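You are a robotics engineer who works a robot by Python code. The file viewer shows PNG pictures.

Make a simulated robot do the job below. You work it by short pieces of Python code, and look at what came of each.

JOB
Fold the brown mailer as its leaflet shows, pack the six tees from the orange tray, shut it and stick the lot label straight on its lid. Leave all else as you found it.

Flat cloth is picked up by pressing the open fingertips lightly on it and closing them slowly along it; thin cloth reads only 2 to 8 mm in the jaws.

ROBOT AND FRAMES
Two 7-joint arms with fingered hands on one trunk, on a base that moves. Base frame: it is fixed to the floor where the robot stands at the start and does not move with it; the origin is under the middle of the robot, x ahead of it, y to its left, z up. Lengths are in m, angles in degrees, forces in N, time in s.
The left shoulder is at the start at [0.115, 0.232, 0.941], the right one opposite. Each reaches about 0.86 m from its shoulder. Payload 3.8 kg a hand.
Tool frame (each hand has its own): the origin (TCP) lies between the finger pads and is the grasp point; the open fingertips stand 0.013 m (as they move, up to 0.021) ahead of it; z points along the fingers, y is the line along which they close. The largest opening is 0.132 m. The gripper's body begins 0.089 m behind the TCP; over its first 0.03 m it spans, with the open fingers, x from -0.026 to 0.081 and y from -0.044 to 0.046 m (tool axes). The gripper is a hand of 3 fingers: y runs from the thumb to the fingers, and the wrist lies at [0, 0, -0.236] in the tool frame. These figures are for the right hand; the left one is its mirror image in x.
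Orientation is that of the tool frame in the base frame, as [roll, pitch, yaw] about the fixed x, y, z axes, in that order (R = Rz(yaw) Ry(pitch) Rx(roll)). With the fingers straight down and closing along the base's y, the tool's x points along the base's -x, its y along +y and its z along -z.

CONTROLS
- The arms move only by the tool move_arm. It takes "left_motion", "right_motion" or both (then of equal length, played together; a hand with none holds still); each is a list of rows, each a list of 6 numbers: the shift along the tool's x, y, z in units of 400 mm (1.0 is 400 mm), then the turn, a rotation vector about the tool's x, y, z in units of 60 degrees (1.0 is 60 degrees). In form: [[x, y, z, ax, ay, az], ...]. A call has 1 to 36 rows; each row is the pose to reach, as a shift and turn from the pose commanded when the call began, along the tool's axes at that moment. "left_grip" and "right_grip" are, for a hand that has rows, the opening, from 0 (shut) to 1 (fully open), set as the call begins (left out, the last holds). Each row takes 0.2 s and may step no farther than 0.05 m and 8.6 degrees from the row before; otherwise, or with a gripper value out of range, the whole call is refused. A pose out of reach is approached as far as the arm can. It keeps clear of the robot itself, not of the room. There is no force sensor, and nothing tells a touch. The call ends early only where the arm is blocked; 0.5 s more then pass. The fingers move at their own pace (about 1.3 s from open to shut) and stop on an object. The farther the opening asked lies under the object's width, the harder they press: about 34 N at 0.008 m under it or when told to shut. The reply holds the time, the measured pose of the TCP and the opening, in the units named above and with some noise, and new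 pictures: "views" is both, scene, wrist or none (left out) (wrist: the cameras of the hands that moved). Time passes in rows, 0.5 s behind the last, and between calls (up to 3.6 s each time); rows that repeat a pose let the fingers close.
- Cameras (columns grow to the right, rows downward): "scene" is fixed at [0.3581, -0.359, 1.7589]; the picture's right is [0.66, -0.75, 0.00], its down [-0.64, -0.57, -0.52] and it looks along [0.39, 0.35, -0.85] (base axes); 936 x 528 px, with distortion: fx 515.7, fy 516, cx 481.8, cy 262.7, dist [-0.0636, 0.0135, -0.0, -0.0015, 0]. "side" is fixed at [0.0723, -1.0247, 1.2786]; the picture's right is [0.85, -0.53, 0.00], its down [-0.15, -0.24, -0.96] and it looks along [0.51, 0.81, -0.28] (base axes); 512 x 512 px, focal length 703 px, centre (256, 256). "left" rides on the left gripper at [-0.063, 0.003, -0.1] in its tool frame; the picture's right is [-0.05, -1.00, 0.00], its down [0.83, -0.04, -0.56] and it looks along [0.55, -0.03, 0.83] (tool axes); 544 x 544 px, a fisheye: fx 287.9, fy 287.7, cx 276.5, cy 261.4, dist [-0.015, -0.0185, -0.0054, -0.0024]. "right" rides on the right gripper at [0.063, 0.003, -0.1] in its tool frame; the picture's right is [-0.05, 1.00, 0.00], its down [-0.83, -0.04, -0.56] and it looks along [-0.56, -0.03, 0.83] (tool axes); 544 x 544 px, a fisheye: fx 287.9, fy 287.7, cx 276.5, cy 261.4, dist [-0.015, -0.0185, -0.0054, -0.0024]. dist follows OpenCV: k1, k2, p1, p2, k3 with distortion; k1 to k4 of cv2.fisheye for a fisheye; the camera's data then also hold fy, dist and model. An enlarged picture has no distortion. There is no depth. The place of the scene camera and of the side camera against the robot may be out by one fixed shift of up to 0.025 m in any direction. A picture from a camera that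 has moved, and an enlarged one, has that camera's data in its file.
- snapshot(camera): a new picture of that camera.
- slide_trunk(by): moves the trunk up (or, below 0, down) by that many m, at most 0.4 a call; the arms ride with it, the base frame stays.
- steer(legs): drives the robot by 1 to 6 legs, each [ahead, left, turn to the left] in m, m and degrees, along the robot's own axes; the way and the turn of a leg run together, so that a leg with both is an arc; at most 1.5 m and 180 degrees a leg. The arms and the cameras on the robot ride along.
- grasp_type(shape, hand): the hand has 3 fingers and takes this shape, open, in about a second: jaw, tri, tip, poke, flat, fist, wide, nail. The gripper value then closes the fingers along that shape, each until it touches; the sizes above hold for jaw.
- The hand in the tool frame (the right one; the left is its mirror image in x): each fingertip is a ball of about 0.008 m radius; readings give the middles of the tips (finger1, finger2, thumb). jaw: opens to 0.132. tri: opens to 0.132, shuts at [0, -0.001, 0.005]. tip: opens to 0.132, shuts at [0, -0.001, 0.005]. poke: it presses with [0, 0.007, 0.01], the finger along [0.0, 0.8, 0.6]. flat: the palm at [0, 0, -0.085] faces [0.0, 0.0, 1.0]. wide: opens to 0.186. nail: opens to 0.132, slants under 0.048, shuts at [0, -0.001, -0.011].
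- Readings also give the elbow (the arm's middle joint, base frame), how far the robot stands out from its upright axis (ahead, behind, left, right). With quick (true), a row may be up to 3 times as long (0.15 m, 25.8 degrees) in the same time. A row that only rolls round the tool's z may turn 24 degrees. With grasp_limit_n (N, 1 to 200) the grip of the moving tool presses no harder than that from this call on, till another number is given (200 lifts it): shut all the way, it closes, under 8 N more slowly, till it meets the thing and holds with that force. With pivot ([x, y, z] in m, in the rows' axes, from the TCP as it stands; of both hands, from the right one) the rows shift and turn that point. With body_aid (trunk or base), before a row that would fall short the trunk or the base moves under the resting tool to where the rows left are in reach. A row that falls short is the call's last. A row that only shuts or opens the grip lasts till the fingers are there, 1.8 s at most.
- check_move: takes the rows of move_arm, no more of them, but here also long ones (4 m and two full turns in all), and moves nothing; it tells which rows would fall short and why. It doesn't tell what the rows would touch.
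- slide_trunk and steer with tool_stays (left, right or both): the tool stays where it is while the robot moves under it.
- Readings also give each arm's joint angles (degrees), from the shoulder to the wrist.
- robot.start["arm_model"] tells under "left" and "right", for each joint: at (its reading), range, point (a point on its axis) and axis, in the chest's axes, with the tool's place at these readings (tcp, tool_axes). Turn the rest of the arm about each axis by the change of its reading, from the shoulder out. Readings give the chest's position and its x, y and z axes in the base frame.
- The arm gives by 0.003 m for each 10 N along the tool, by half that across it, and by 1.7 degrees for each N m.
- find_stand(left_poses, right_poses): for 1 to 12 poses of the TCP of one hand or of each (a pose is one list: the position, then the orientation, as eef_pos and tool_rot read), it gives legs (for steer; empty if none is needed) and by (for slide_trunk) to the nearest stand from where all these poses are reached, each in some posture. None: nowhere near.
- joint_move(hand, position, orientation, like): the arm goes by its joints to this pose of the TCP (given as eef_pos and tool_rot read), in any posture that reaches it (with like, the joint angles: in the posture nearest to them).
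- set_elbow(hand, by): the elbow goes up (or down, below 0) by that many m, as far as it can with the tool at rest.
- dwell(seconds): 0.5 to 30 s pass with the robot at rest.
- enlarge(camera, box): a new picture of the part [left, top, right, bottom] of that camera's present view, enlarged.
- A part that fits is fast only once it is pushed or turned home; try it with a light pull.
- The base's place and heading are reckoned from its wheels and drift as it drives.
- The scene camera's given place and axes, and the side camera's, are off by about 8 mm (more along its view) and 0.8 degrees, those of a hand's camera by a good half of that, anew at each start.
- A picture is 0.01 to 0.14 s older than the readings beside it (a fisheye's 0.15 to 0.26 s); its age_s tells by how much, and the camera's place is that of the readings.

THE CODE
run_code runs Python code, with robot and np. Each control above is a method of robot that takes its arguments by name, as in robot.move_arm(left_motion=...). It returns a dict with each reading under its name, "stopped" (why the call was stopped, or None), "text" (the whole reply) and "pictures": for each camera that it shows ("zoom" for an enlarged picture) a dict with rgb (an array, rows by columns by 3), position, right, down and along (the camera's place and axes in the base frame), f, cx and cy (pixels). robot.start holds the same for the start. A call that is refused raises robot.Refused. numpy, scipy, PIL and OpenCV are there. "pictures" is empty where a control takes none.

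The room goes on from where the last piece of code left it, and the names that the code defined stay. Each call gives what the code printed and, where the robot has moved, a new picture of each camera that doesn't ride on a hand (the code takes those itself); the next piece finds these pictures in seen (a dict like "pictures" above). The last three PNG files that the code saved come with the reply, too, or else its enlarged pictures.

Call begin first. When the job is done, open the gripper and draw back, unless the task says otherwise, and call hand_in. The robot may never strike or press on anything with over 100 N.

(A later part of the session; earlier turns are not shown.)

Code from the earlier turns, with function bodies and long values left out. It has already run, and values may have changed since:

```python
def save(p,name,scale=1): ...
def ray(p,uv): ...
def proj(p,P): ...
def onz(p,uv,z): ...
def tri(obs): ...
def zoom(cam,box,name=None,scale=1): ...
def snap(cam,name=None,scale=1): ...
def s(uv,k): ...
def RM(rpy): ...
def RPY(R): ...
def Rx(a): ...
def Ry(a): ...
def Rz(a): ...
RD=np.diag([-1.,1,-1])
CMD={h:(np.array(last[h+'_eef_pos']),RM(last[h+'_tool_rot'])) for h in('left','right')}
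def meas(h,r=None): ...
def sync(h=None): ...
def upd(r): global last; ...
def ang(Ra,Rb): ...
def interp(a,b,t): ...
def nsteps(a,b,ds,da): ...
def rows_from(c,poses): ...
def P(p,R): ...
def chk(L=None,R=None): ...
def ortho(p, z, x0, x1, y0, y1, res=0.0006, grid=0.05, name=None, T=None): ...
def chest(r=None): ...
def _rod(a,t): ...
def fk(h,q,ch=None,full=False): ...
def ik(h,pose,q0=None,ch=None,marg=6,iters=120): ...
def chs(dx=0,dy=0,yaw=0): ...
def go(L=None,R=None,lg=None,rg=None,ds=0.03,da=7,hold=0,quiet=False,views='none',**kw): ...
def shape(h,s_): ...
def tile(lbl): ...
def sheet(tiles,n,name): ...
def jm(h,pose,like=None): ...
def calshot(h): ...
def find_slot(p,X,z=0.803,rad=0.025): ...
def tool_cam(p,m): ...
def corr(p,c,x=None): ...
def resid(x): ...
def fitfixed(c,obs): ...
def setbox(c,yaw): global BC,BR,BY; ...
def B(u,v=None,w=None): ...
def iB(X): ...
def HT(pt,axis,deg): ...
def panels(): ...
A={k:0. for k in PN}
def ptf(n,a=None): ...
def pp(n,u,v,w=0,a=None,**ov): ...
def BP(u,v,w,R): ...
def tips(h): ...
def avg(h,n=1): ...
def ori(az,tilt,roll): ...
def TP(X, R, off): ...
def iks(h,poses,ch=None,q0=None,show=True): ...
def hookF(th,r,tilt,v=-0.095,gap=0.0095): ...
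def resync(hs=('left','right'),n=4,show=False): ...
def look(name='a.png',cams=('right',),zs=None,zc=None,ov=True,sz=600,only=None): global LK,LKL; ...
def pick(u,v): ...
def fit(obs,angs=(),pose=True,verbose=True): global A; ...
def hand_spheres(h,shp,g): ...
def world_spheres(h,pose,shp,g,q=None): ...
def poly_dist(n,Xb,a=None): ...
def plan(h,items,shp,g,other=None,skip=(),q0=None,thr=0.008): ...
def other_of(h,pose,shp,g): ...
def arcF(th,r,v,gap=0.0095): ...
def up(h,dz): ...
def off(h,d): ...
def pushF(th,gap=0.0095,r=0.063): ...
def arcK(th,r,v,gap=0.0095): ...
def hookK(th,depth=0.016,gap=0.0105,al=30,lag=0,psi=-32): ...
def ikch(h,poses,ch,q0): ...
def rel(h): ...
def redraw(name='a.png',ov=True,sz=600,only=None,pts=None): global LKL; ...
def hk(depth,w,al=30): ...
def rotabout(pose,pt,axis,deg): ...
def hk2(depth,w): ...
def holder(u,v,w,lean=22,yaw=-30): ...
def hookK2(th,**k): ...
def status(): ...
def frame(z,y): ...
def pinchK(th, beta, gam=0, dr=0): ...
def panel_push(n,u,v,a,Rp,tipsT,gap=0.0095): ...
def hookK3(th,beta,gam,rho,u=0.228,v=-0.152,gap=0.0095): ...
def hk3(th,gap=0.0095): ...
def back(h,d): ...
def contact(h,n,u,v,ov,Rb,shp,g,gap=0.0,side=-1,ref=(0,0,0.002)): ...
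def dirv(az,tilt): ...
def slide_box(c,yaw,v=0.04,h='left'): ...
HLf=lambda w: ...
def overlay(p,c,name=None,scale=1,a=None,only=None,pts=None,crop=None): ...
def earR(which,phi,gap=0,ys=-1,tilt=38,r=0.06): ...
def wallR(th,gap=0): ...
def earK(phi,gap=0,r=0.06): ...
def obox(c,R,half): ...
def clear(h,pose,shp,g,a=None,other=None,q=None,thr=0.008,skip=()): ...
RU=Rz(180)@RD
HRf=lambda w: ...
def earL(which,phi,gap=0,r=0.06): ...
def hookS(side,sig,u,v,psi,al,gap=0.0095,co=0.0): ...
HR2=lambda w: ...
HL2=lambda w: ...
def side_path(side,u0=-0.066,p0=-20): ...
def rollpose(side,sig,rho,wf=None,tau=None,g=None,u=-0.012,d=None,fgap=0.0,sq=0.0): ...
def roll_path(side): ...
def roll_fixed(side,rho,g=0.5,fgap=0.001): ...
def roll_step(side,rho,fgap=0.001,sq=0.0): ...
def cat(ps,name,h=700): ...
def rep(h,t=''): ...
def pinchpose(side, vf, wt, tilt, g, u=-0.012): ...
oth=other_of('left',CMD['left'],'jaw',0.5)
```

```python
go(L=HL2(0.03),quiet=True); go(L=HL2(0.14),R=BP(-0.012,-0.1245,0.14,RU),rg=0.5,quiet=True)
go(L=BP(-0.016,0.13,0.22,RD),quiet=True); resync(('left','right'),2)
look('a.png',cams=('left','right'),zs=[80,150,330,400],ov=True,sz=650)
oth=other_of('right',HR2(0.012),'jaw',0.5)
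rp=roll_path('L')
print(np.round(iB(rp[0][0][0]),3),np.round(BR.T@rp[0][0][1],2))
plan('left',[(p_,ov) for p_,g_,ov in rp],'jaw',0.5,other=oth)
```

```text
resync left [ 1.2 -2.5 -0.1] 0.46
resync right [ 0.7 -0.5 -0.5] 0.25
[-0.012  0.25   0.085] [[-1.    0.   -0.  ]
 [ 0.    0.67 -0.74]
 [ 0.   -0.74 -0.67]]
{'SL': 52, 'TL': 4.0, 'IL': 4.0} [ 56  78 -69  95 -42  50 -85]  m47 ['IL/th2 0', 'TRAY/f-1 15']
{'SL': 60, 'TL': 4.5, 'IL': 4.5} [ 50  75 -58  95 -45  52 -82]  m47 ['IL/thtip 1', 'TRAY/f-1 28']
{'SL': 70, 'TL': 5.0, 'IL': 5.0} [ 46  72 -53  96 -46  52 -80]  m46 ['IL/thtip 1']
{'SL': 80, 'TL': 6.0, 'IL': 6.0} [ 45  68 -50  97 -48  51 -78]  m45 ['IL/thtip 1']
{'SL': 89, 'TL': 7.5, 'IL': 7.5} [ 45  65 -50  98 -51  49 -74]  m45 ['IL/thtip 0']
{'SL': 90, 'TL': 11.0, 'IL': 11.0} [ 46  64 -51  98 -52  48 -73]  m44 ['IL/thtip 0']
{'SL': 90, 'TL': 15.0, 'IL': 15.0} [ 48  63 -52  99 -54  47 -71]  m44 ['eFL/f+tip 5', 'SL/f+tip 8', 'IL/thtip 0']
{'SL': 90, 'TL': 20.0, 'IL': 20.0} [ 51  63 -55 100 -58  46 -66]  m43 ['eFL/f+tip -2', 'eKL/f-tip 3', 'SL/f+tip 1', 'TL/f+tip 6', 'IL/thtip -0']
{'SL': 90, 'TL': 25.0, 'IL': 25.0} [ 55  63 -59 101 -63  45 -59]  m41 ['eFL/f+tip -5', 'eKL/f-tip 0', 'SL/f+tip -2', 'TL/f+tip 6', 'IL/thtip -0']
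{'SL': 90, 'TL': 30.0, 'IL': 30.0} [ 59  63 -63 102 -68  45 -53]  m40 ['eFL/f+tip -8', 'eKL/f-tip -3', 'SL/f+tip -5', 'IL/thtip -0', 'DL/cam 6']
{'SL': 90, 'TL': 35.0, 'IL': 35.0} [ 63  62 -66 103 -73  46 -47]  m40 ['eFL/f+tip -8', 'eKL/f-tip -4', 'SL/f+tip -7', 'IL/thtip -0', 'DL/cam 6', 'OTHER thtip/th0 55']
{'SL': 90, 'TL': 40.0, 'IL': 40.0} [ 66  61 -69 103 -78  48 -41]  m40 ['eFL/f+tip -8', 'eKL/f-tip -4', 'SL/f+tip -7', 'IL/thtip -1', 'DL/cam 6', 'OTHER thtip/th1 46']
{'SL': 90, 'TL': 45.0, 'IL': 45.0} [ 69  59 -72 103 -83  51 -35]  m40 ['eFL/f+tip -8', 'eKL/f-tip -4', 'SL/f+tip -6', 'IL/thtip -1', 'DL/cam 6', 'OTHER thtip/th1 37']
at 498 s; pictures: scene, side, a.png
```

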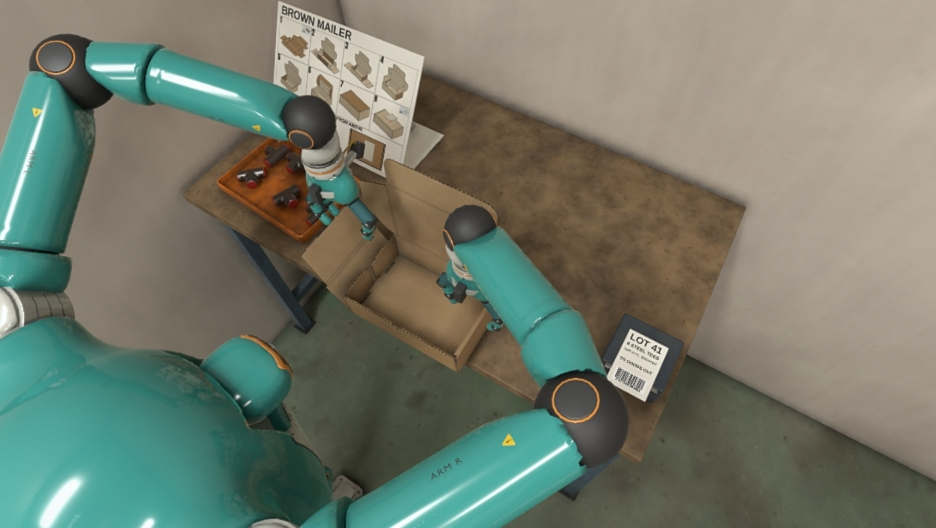

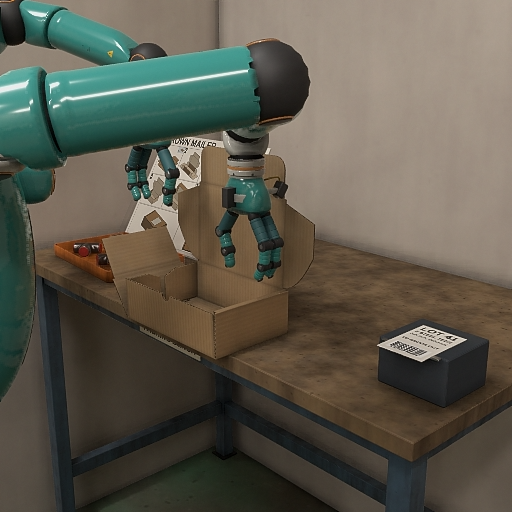

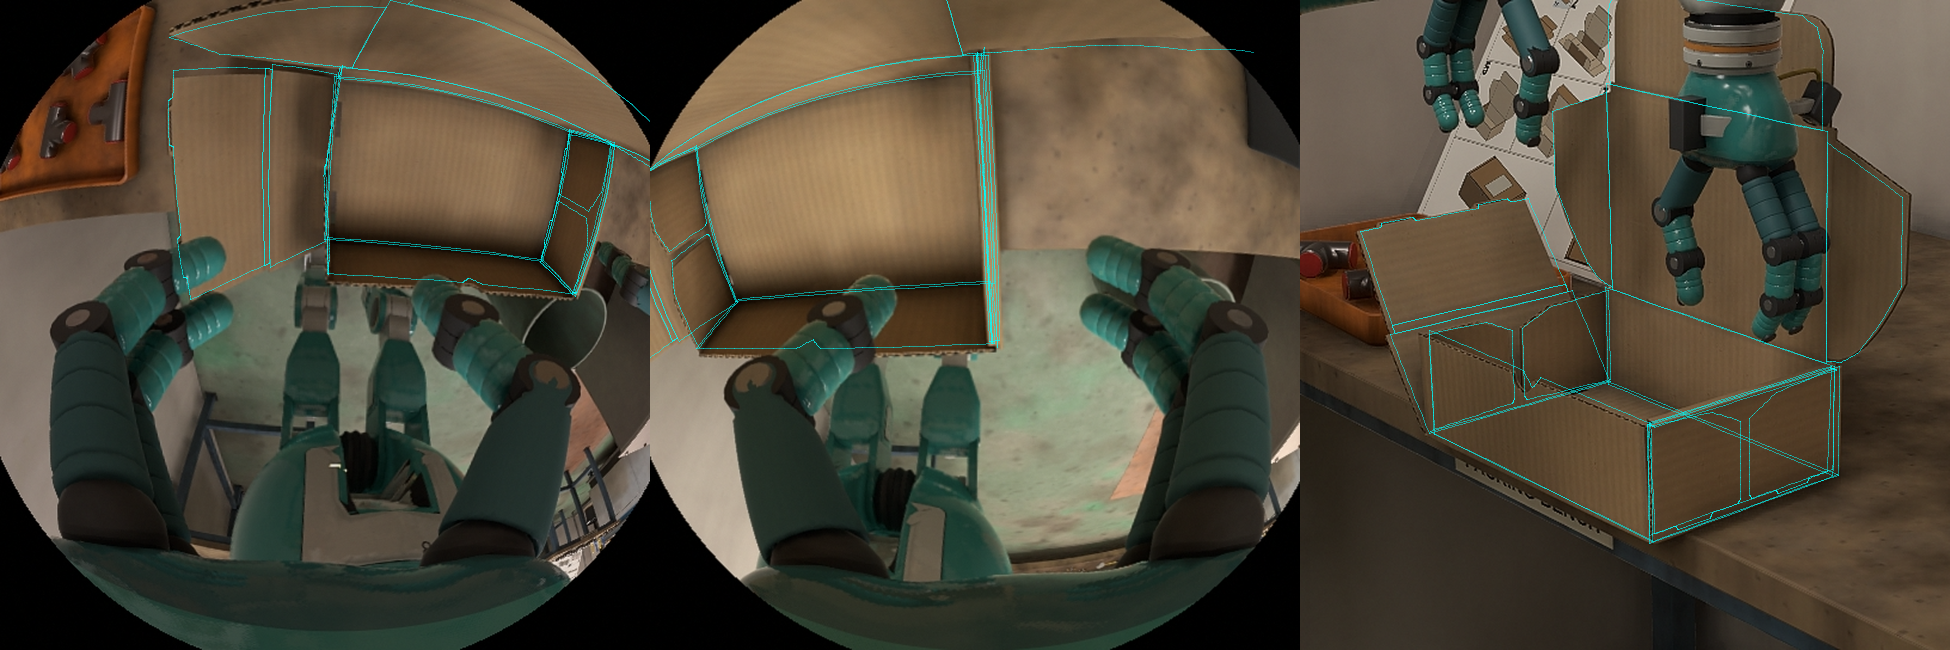

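```python
A.update(F=88,K=87.7)
p0=rp[0][0]; nrm=BR@np.array([0,np.sin(np.radians(58)),-np.cos(np.radians(58))])
pre=P(p0[0]+0.006*nrm+[0,0,0.003],p0[1]); pre2=P(pre[0]-0.06*pre[1][:,2],pre[1]); pre3=P(pre2[0]+[0,0,0.10],pre[1])
plan('left',[(pre3,{}),(pre2,{}),(pre,{})],'jaw',0.5,other=oth)
go(L=pre3,R=HR2(0.14),quiet=True); resync(('right',),2)
go(R=HR2(0.025),L=pre2,quiet=True); go(R=HR2(0.006),ds=0.006,quiet=True); resync(('left',),1)
go(L=pre,ds=0.015)
look('a.png',cams=('left','right'),zs=[60,150,310,400],ov=True,sz=650)
```

```text
{} [ 70  92 -70  97 -33  64 -82]  m46 []
{} [ 53  84 -61  93 -40  59 -87]  m49 []
{} [ 49  76 -58  94 -48  54 -81]  m48 ['IL/th2 3', 'TRAY/f-1 12']
resync right [1.3 2.5 1. ] 0.26
resync left [-3.   3.1  3.9] 0.40
L box [-0.0105  0.2545  0.0838] err [ 1.5 -0.1 -0.7] 0.4 w 0.0658 J [ 73  79 -92  94 -27  46 -97] elb [0.32 0.53 1.2 ]
R box [-0.0189 -0.0378  0.014 ] err [-2.9  0.2  8. ] 0.6 w 0.0652 J [ 89  34 -94  88 -92  68 -22] elb [ 0.55 -0.27  1.17]
at 507 s; pictures: scene, side, a.png
```

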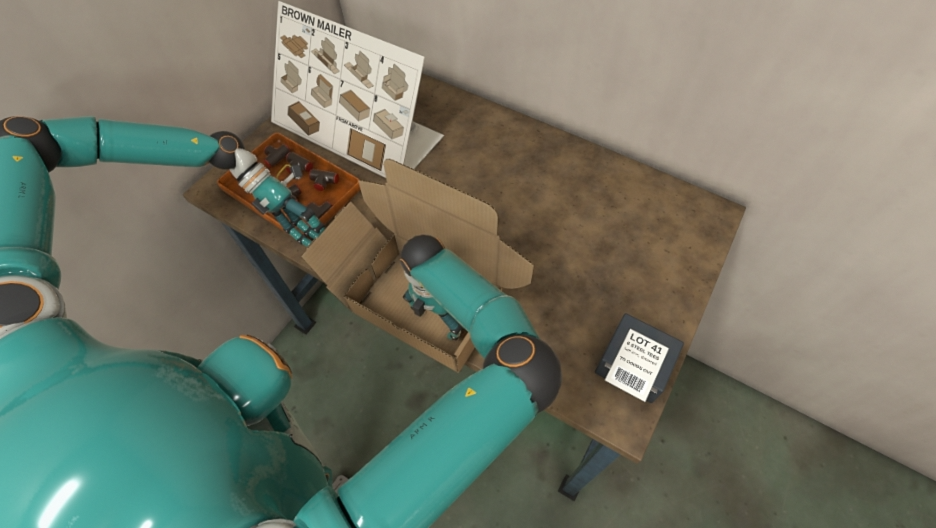

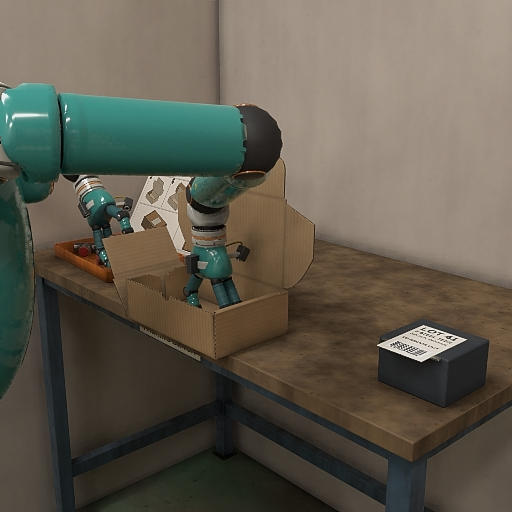

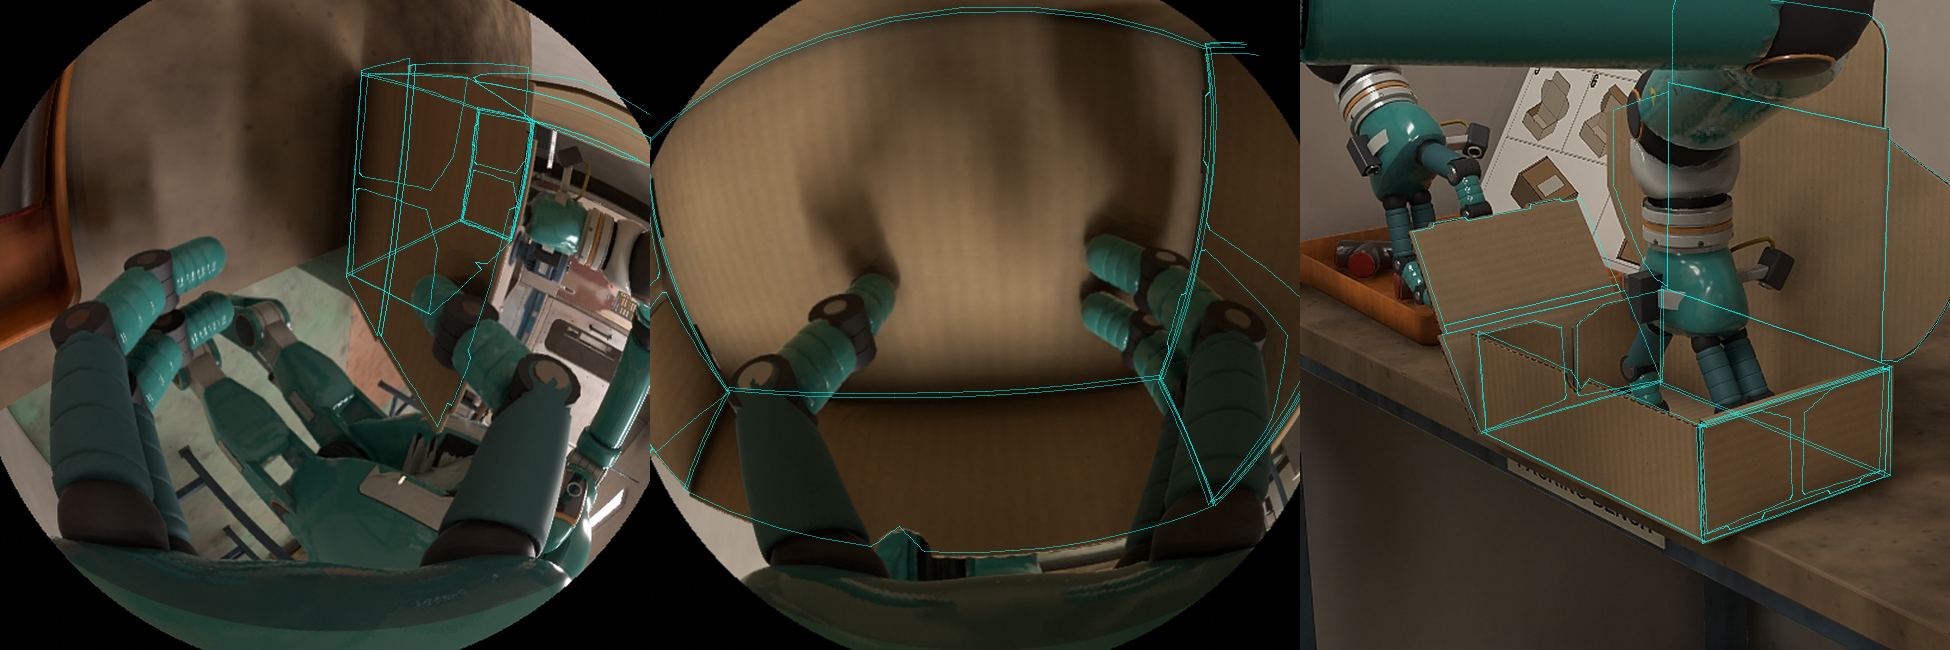

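```python
go(L=[p_ for p_,g_,ov in rp[:5]],ds=0.012,da=5)
go(L=[p_ for p_,g_,ov in rp[5:9]],ds=0.008,da=5)
A.update(rp[8][2]); A.update(eFL=90,eKL=90)
look('a.png',cams=('left','right'),zs=[60,150,310,400],ov=True,sz=650)
```

```text
L box [-0.0112  0.1436  0.1072] err [ 0.8 -4.3 -2.6] 0.6 w 0.0658 J [ 70  71 -86  98 -19  38 -98] elb [0.35 0.51 1.17]
R box [-0.0187 -0.0379  0.0139] err [-2.7  0.1  7.9] 0.6 w 0.0658 J [ 89  34 -94  88 -92  68 -22] elb [ 0.55 -0.27  1.17]
L box [-0.011   0.1139  0.0989] err [ 1.  -1.7  0.3] 0.4 w 0.0668 J [ 83  67 -99 101 -27  29 -86] elb [0.38 0.49 1.2 ]
R box [-0.0187 -0.0379  0.0136] err [-2.7  0.1  7.6] 0.4 w 0.066 J [ 89  34 -94  88 -92  67 -22] elb [ 0.55 -0.27  1.17]
at 511 s; pictures: scene, side, a.png
```

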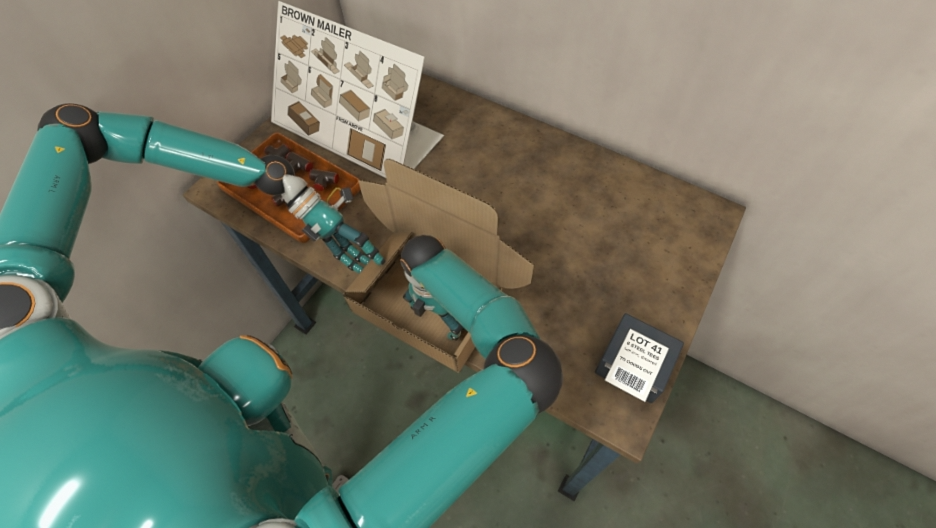

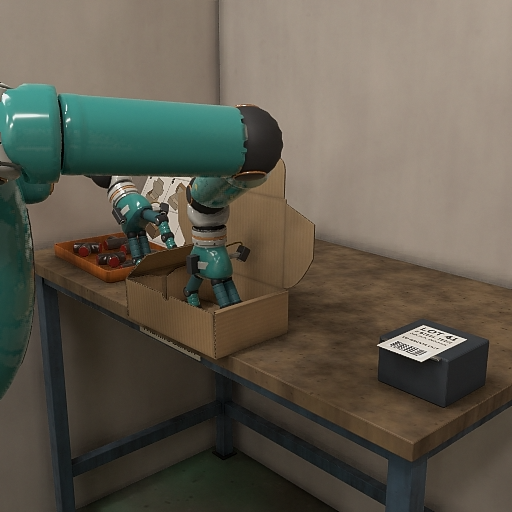

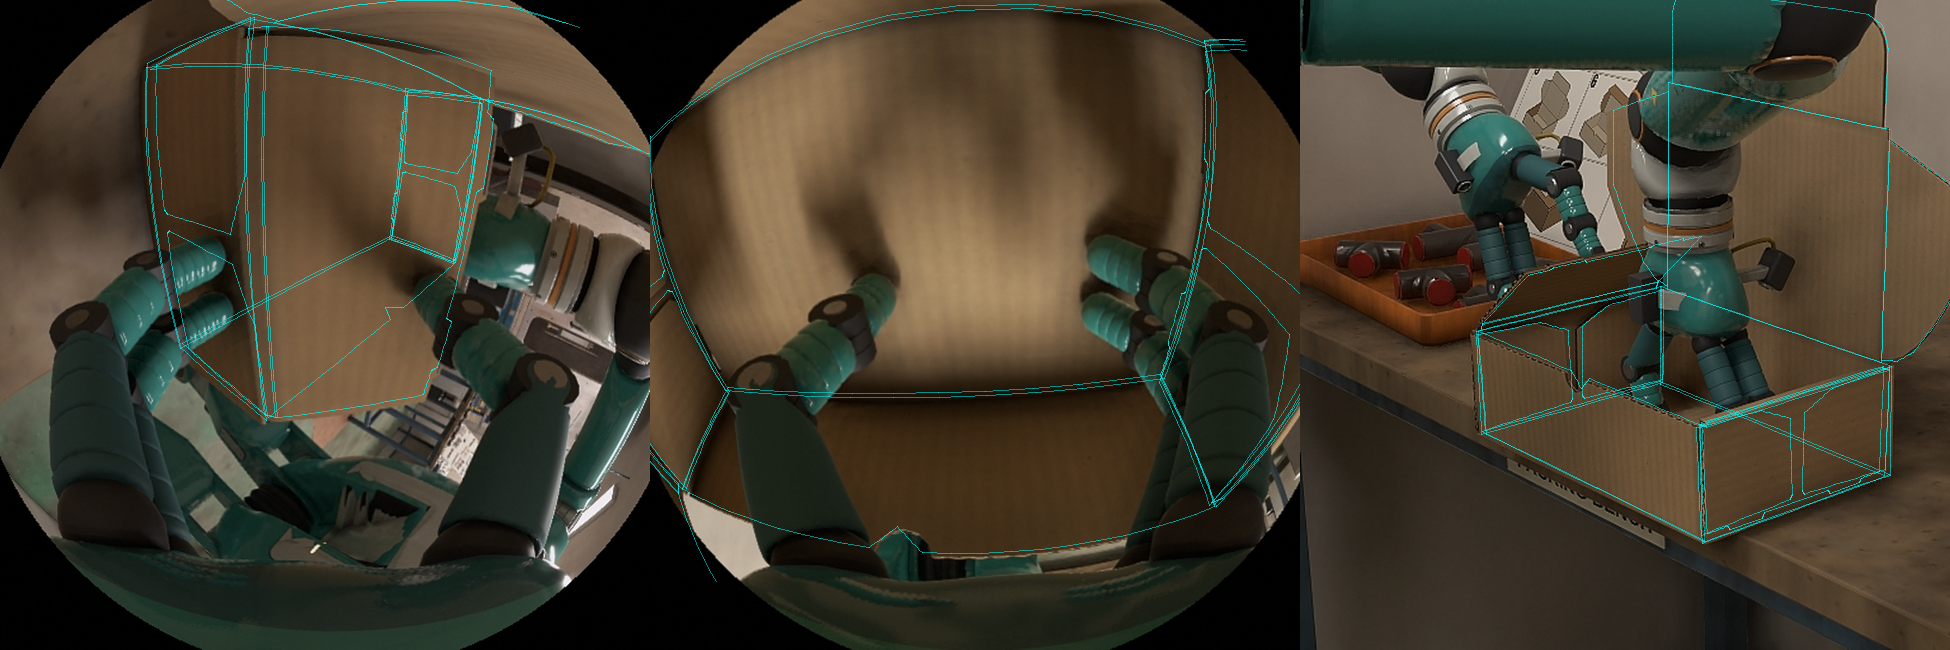

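```python
for rho in (55,62,70,78,86,93,100):
    ps,wf=roll_fixed('L',rho); go(L=ps,ds=0.008,da=5,quiet=True); rep('left','%d wf%.3f'%(rho,wf))
A.update(TL=50,IL=50); status()
look('a.png',cams=('left','right'),zs=[60,150,310,400],ov=True,sz=650)
```

```text
55 wf0.064 w 0.067 err [ 1.7 -1.9 -0.1] 0.4 [[0.0011, 0.1342, 0.0624], [-0.0229, 0.1357, 0.0635], [-0.0102, 0.0799, 0.1265]]
62 wf0.063 w 0.0664 err [ 1.5 -1.4 -0.5] 0.3 [[0.0014, 0.1361, 0.0624], [-0.023, 0.1363, 0.0623], [-0.0101, 0.0757, 0.119]]
70 wf0.062 w 0.0656 err [ 2.5 -1.7 -0.1] 0.6 [[0.0025, 0.1357, 0.061], [-0.0219, 0.136, 0.0611], [-0.0093, 0.0707, 0.1123]]
78 wf0.060 w 0.0659 err [ 0.5 -2.6  1. ] 0.4 [[0.0005, 0.135, 0.0597], [-0.0239, 0.1352, 0.0598], [-0.0111, 0.066, 0.1055]]
86 wf0.056 w 0.0662 err [ 0.1 -1.5  0.9] 0.6 [[0.0001, 0.1361, 0.0557], [-0.0243, 0.1362, 0.0557], [-0.0115, 0.0645, 0.0973]]
93 wf0.051 w 0.0666 err [ 1.8 -0.3  1.3] 0.7 [[0.0017, 0.1373, 0.0512], [-0.0227, 0.1374, 0.0512], [-0.0108, 0.0634, 0.0898]]
100 wf0.044 w 0.0664 err [ 0.5 -0.4  0.2] 0.3 [[0.0005, 0.1373, 0.0439], [-0.0239, 0.1375, 0.0439], [-0.0118, 0.0637, 0.0812]]
L box [-0.0115  0.103   0.0663] err [ 0.5 -0.4  0.2] 0.3 w 0.0664 J [ 111   49 -129  101  -39   22  -56] elb [0.45 0.38 1.3 ]
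R box [-0.0185 -0.038   0.0136] err [-2.5  0.   7.6] 0.4 w 0.0656 J [ 89  34 -94  88 -92  68 -22] elb [ 0.55 -0.27  1.17]
at 516 s; pictures: scene, side, a.png
```

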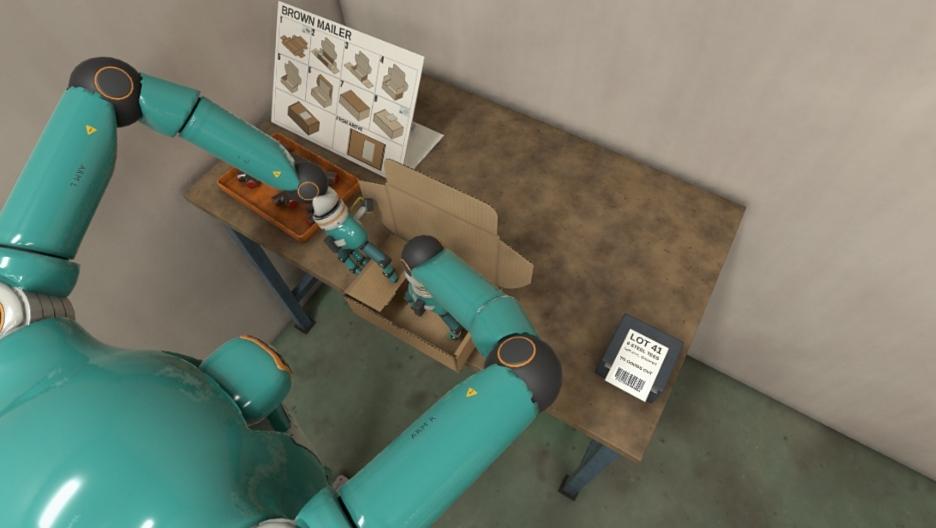

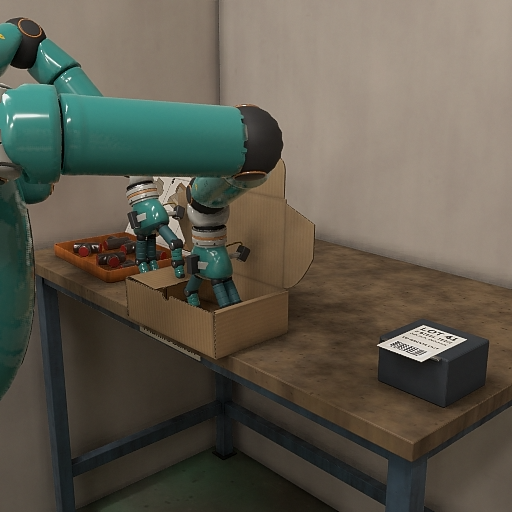

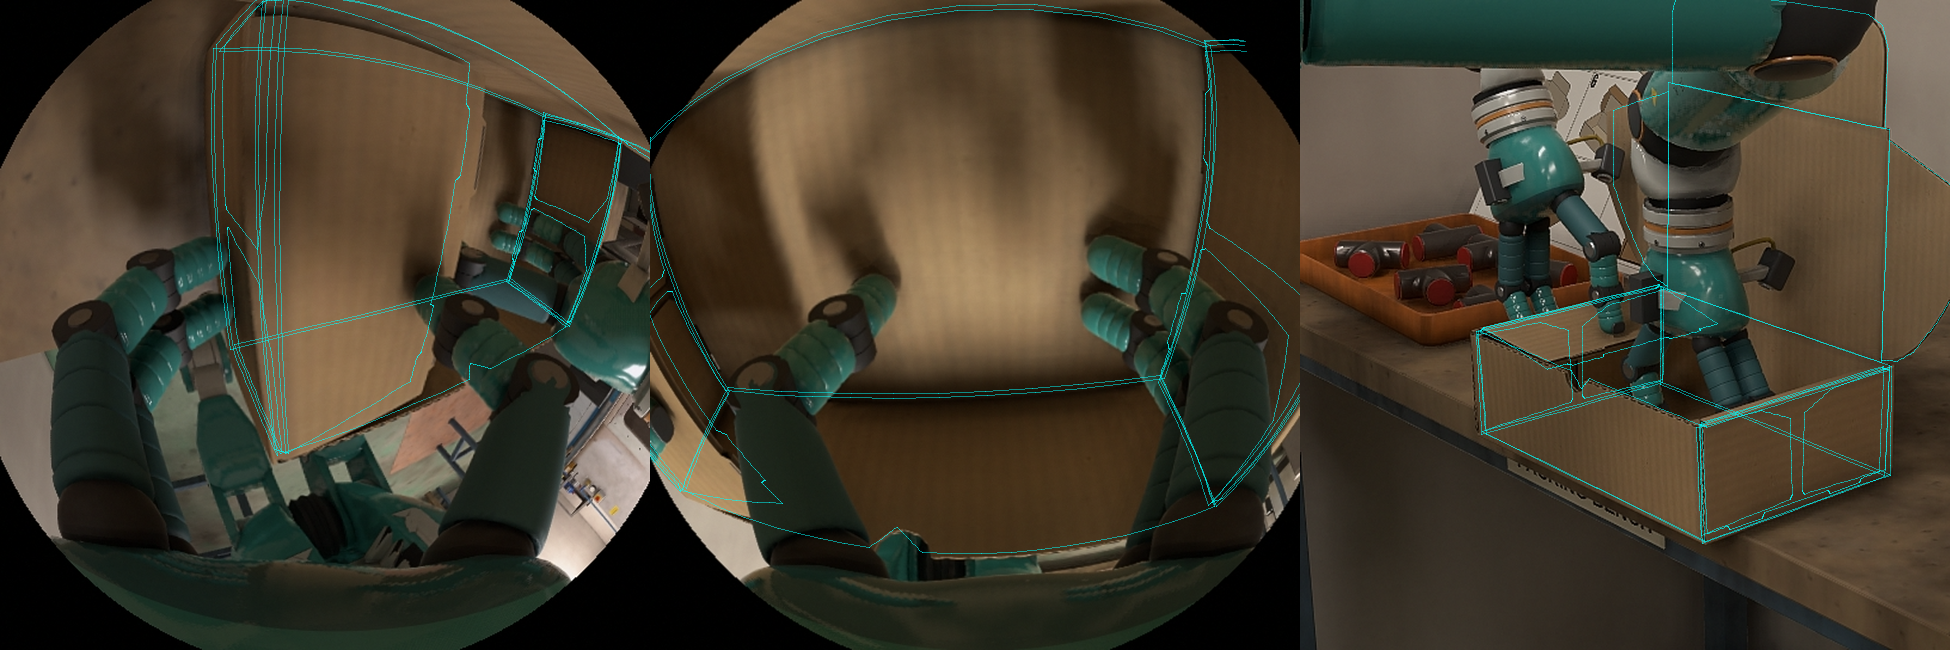

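```python
for rho in (110,120,130,140): roll_step('L',rho)
for rho,d,wf in ((150,0.058,0.032),(158,0.061,0.030)):
    ps,g,ov=rollpose('L',90,rho,wf=wf,d=d,fgap=0.0005); go(L=ps,lg=g,ds=0.008,da=5,quiet=True); rep('left','%d g%.3f'%(rho,g))
A.update(TL=79,IL=79); status()
look('a.png',cams=('left','right'),zs=[60,150,310,400],ov=False,sz=650)
```

```text
110 g0.472 cmd w 0.0623 w 0.0581 err [ 0.9 -0.6  0.4] 0.5
120 g0.435 cmd w 0.0574 w 0.0582 err [ 1.2 -2.3  0.2] 0.3
130 g0.384 cmd w 0.0507 w 0.0472 err [ 1.7 -2.2 -1.4] 0.5
140 g0.328 cmd w 0.0433 w 0.0409 err [ 0.8 -2.4  0.3] 0.4
150 g0.277 w 0.0366 err [ 0.1 -2.2  1.1] 0.4 [[0.001, 0.1354, 0.0332], [-0.024, 0.1349, 0.0314], [-0.0119, 0.0869, 0.0358]]
158 g0.237 w 0.0284 err [ 1.  -0.9  1.4] 0.3 [[0.0005, 0.1358, 0.0318], [-0.0229, 0.1359, 0.0311], [-0.0114, 0.0951, 0.0284]]
L box [-0.011   0.1132  0.0333] err [ 1.  -0.9  1.4] 0.3 w 0.0284 J [ 120   23 -140   92  -50   36  -29] elb [0.48 0.23 1.31]
R box [-0.0185 -0.0377  0.014 ] err [-2.5  0.3  8. ] 0.5 w 0.0657 J [ 89  34 -94  88 -92  68 -22] elb [ 0.55 -0.27  1.17]
at 522 s; pictures: scene, side, a.png
```

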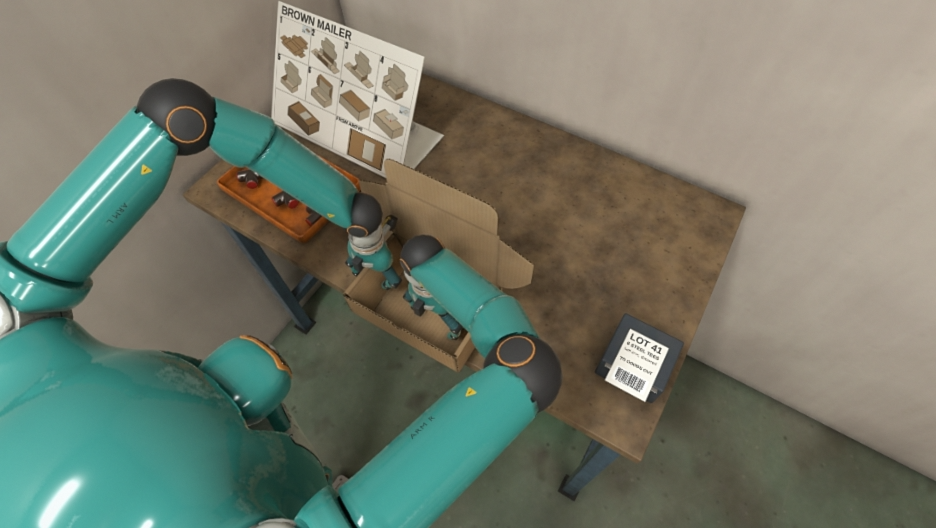

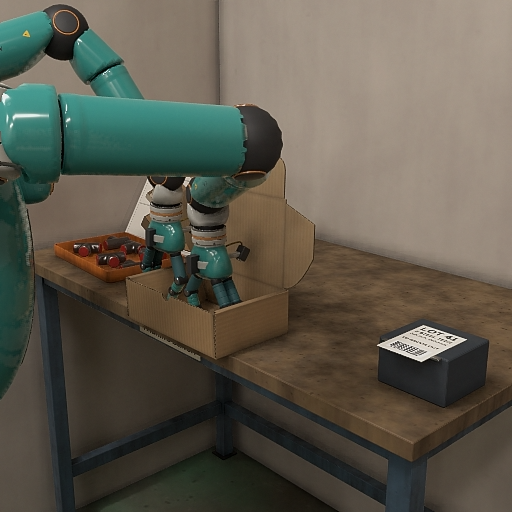

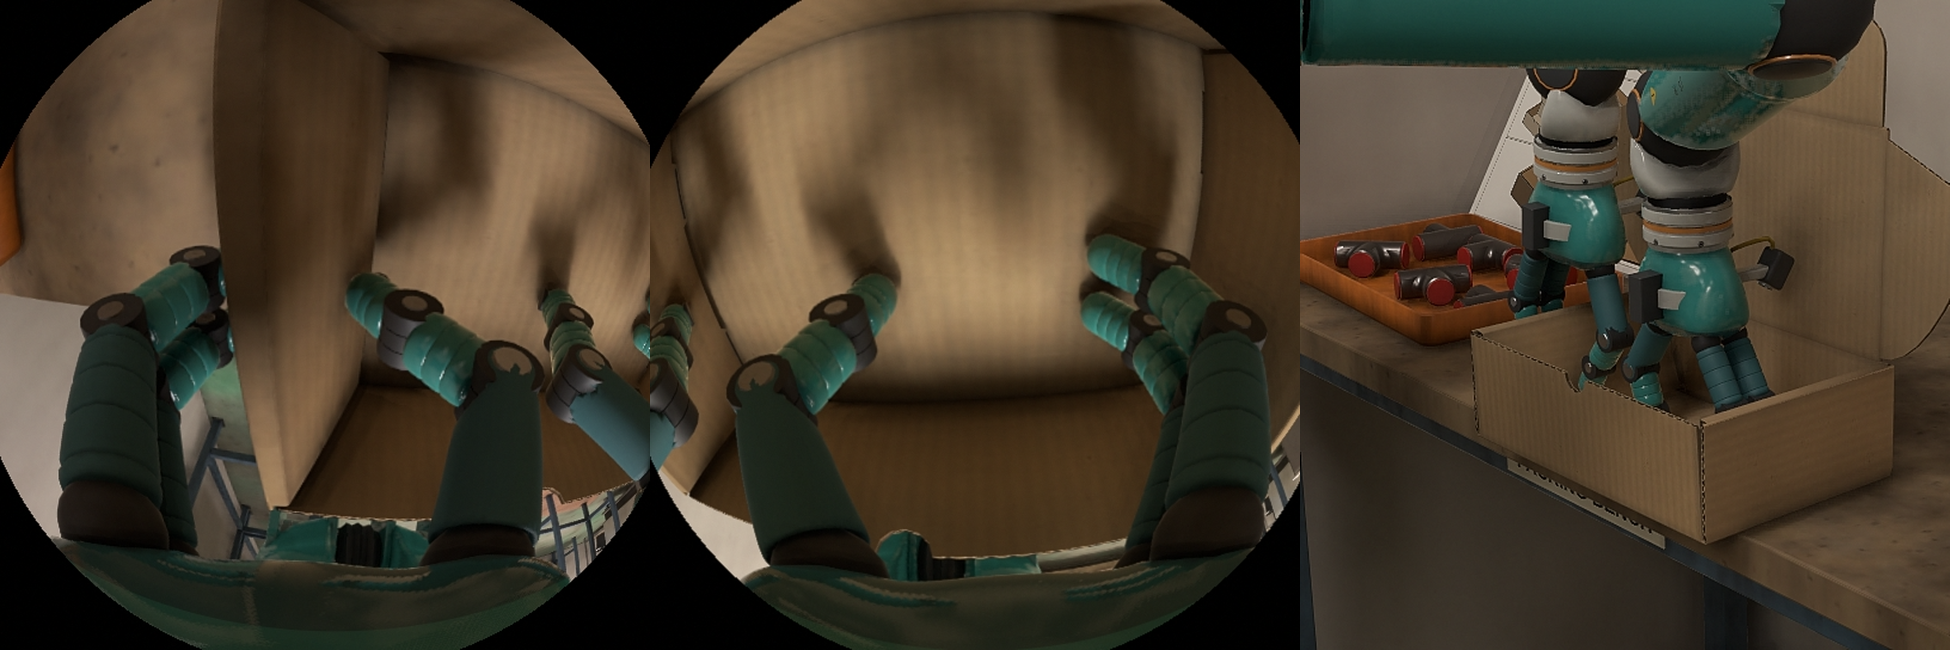

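```python
go(L=pinchpose('L',0.1375,0.017,8,0.237),ds=0.006,da=3,quiet=True); rep('left','low')
go(L=pinchpose('L',0.1375,0.016,8,0.17),lg=0.17,quiet=True,hold=1); rep('left','sq0')
go(L=pinchpose('L',0.138,0.016,8,0.10),lg=0.10,quiet=True,hold=1); rep('left','sq1')
go(L=pinchpose('L',0.138,0.016,8,0.06),lg=0.03,quiet=True,hold=1); rep('left','sq2')
status()
look('a.png',cams=('left','right'),zs=[60,150,310,400],ov=False,sz=650)
```

```text
low w 0.0303 err [ 0.4 -3.5  0.9] 0.2 [[-0.0001, 0.1347, 0.0251], [-0.0238, 0.1347, 0.0252], [-0.0115, 0.0883, 0.0193]]
sq0 w 0.0214 err [ 1.6 -1.4 -2.1] 0.2 [[0.0016, 0.1305, 0.0215], [-0.0222, 0.131, 0.0224], [-0.0108, 0.1091, 0.0232]]
sq1 w 0.0149 err [ 1.7 -3.5  0.3] 0.2 [[0.0025, 0.1318, 0.0218], [-0.0222, 0.1318, 0.0221], [-0.0106, 0.1102, 0.0206]]
sq2 w 0.0141 err [ 1.9 -4.   0.1] 0.4 [[0.0014, 0.1327, 0.0218], [-0.022, 0.1326, 0.0214], [-0.0105, 0.1123, 0.0201]]
L box [-0.0101  0.1215  0.0229] err [ 1.9 -4.   0.1] 0.4 w 0.0141 J [ 116   25 -135   90  -58   42  -24] elb [0.49 0.25 1.29]
R box [-0.0153 -0.0404  0.0118] err [ 0.7 -2.4  5.8] 0.5 w 0.0649 J [ 89  34 -94  88 -92  68 -22] elb [ 0.55 -0.27  1.17]
at 526 s; pictures: scene, side, a.png
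```

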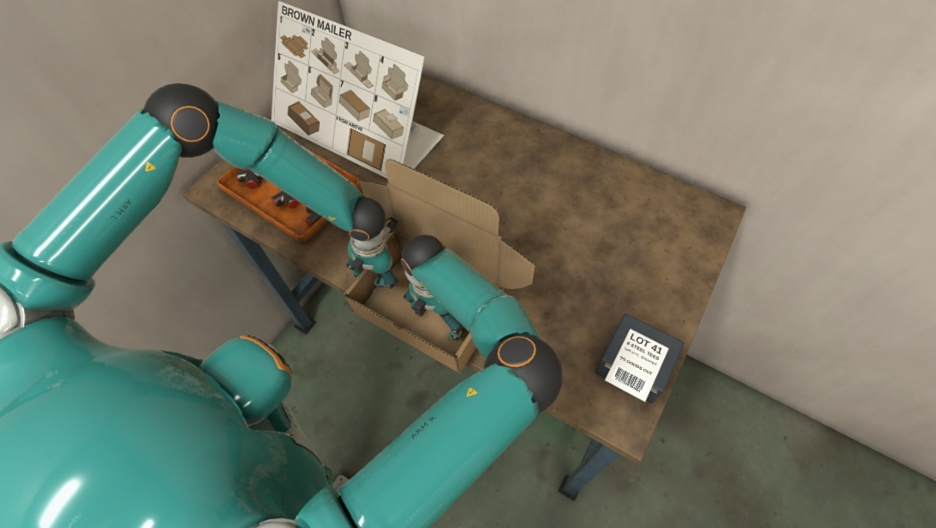

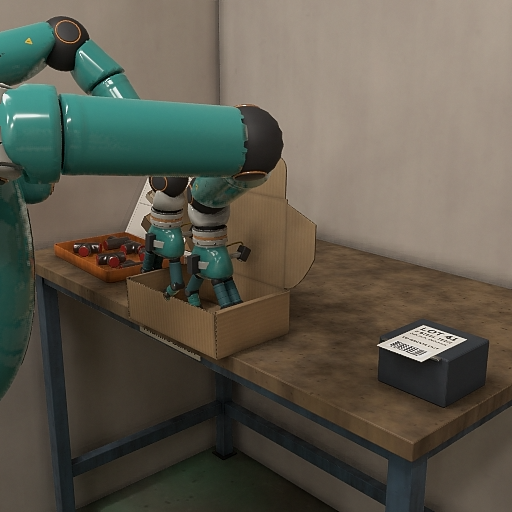

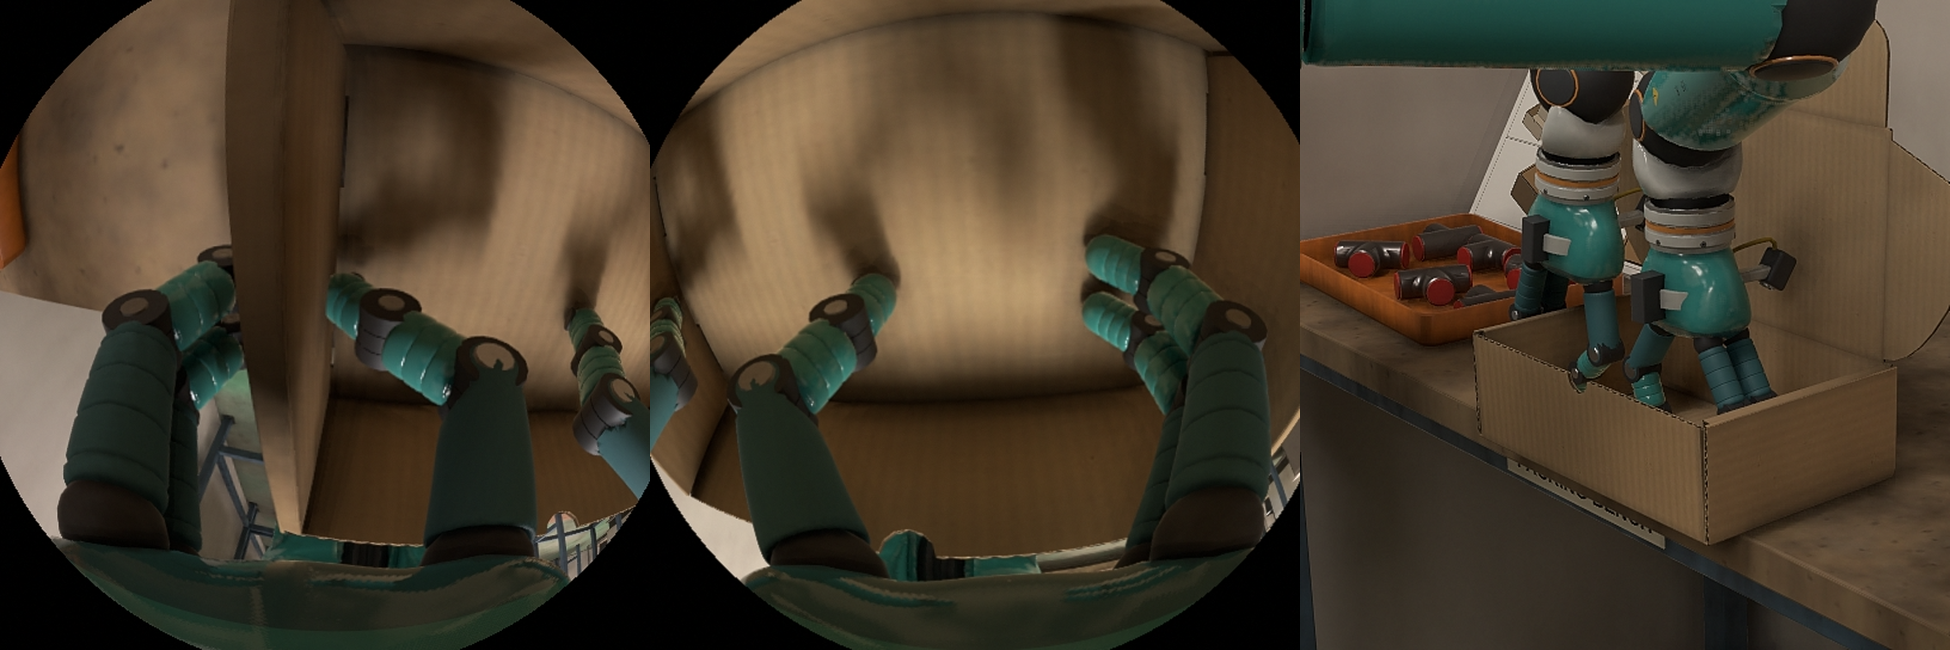

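```python
go(L=BP(-0.012,0.1225,0.023,rel('left')[1]),quiet=True,hold=1); rep('left')
go(lg=0.3,quiet=True,hold=1)
go(L=BP(-0.012,0.1225,0.04,RD),lg=0.45,quiet=True,hold=1)
go(L=BP(-0.012,0.1225,0.14,RD),quiet=True)
go(R=HR2(0.03),quiet=True); go(R=HR2(0.14),quiet=True); go(R=BP(-0.012,-0.127,0.14,RU),rg=0.45,quiet=True)
resync(('left','right'),2); status()
A.update(SL=90,TL=90,IL=90)
look('a.png',cams=('left','right'),zs=[80,150,330,400],ov=True,sz=650)
```

```text
w 0.0137 err [ 1.9 -1.2  0. ] 0.3 [[0.0015, 0.1325, 0.0219], [-0.0219, 0.1324, 0.0215], [-0.0104, 0.1121, 0.0202]]
resync left [ 1.5 -1.4 -1.2] 0.43
resync right [-0.4  1.5 -2.8] 0.46
L box [-0.0107  0.1209  0.1387] err [ 0.  0. -0.] 0.0 w 0.0589 J [ 123   43 -124  100  -58   50  -27] elb [0.45 0.33 1.35]
R box [-0.0122 -0.1253  0.1372] err [-0.   0.1  0. ] 0.0 w 0.0586 J [ 96  54 -88  99 -83  76 -31] elb [ 0.52 -0.36  1.24]
at 535 s; pictures: scene, side, a.png
```

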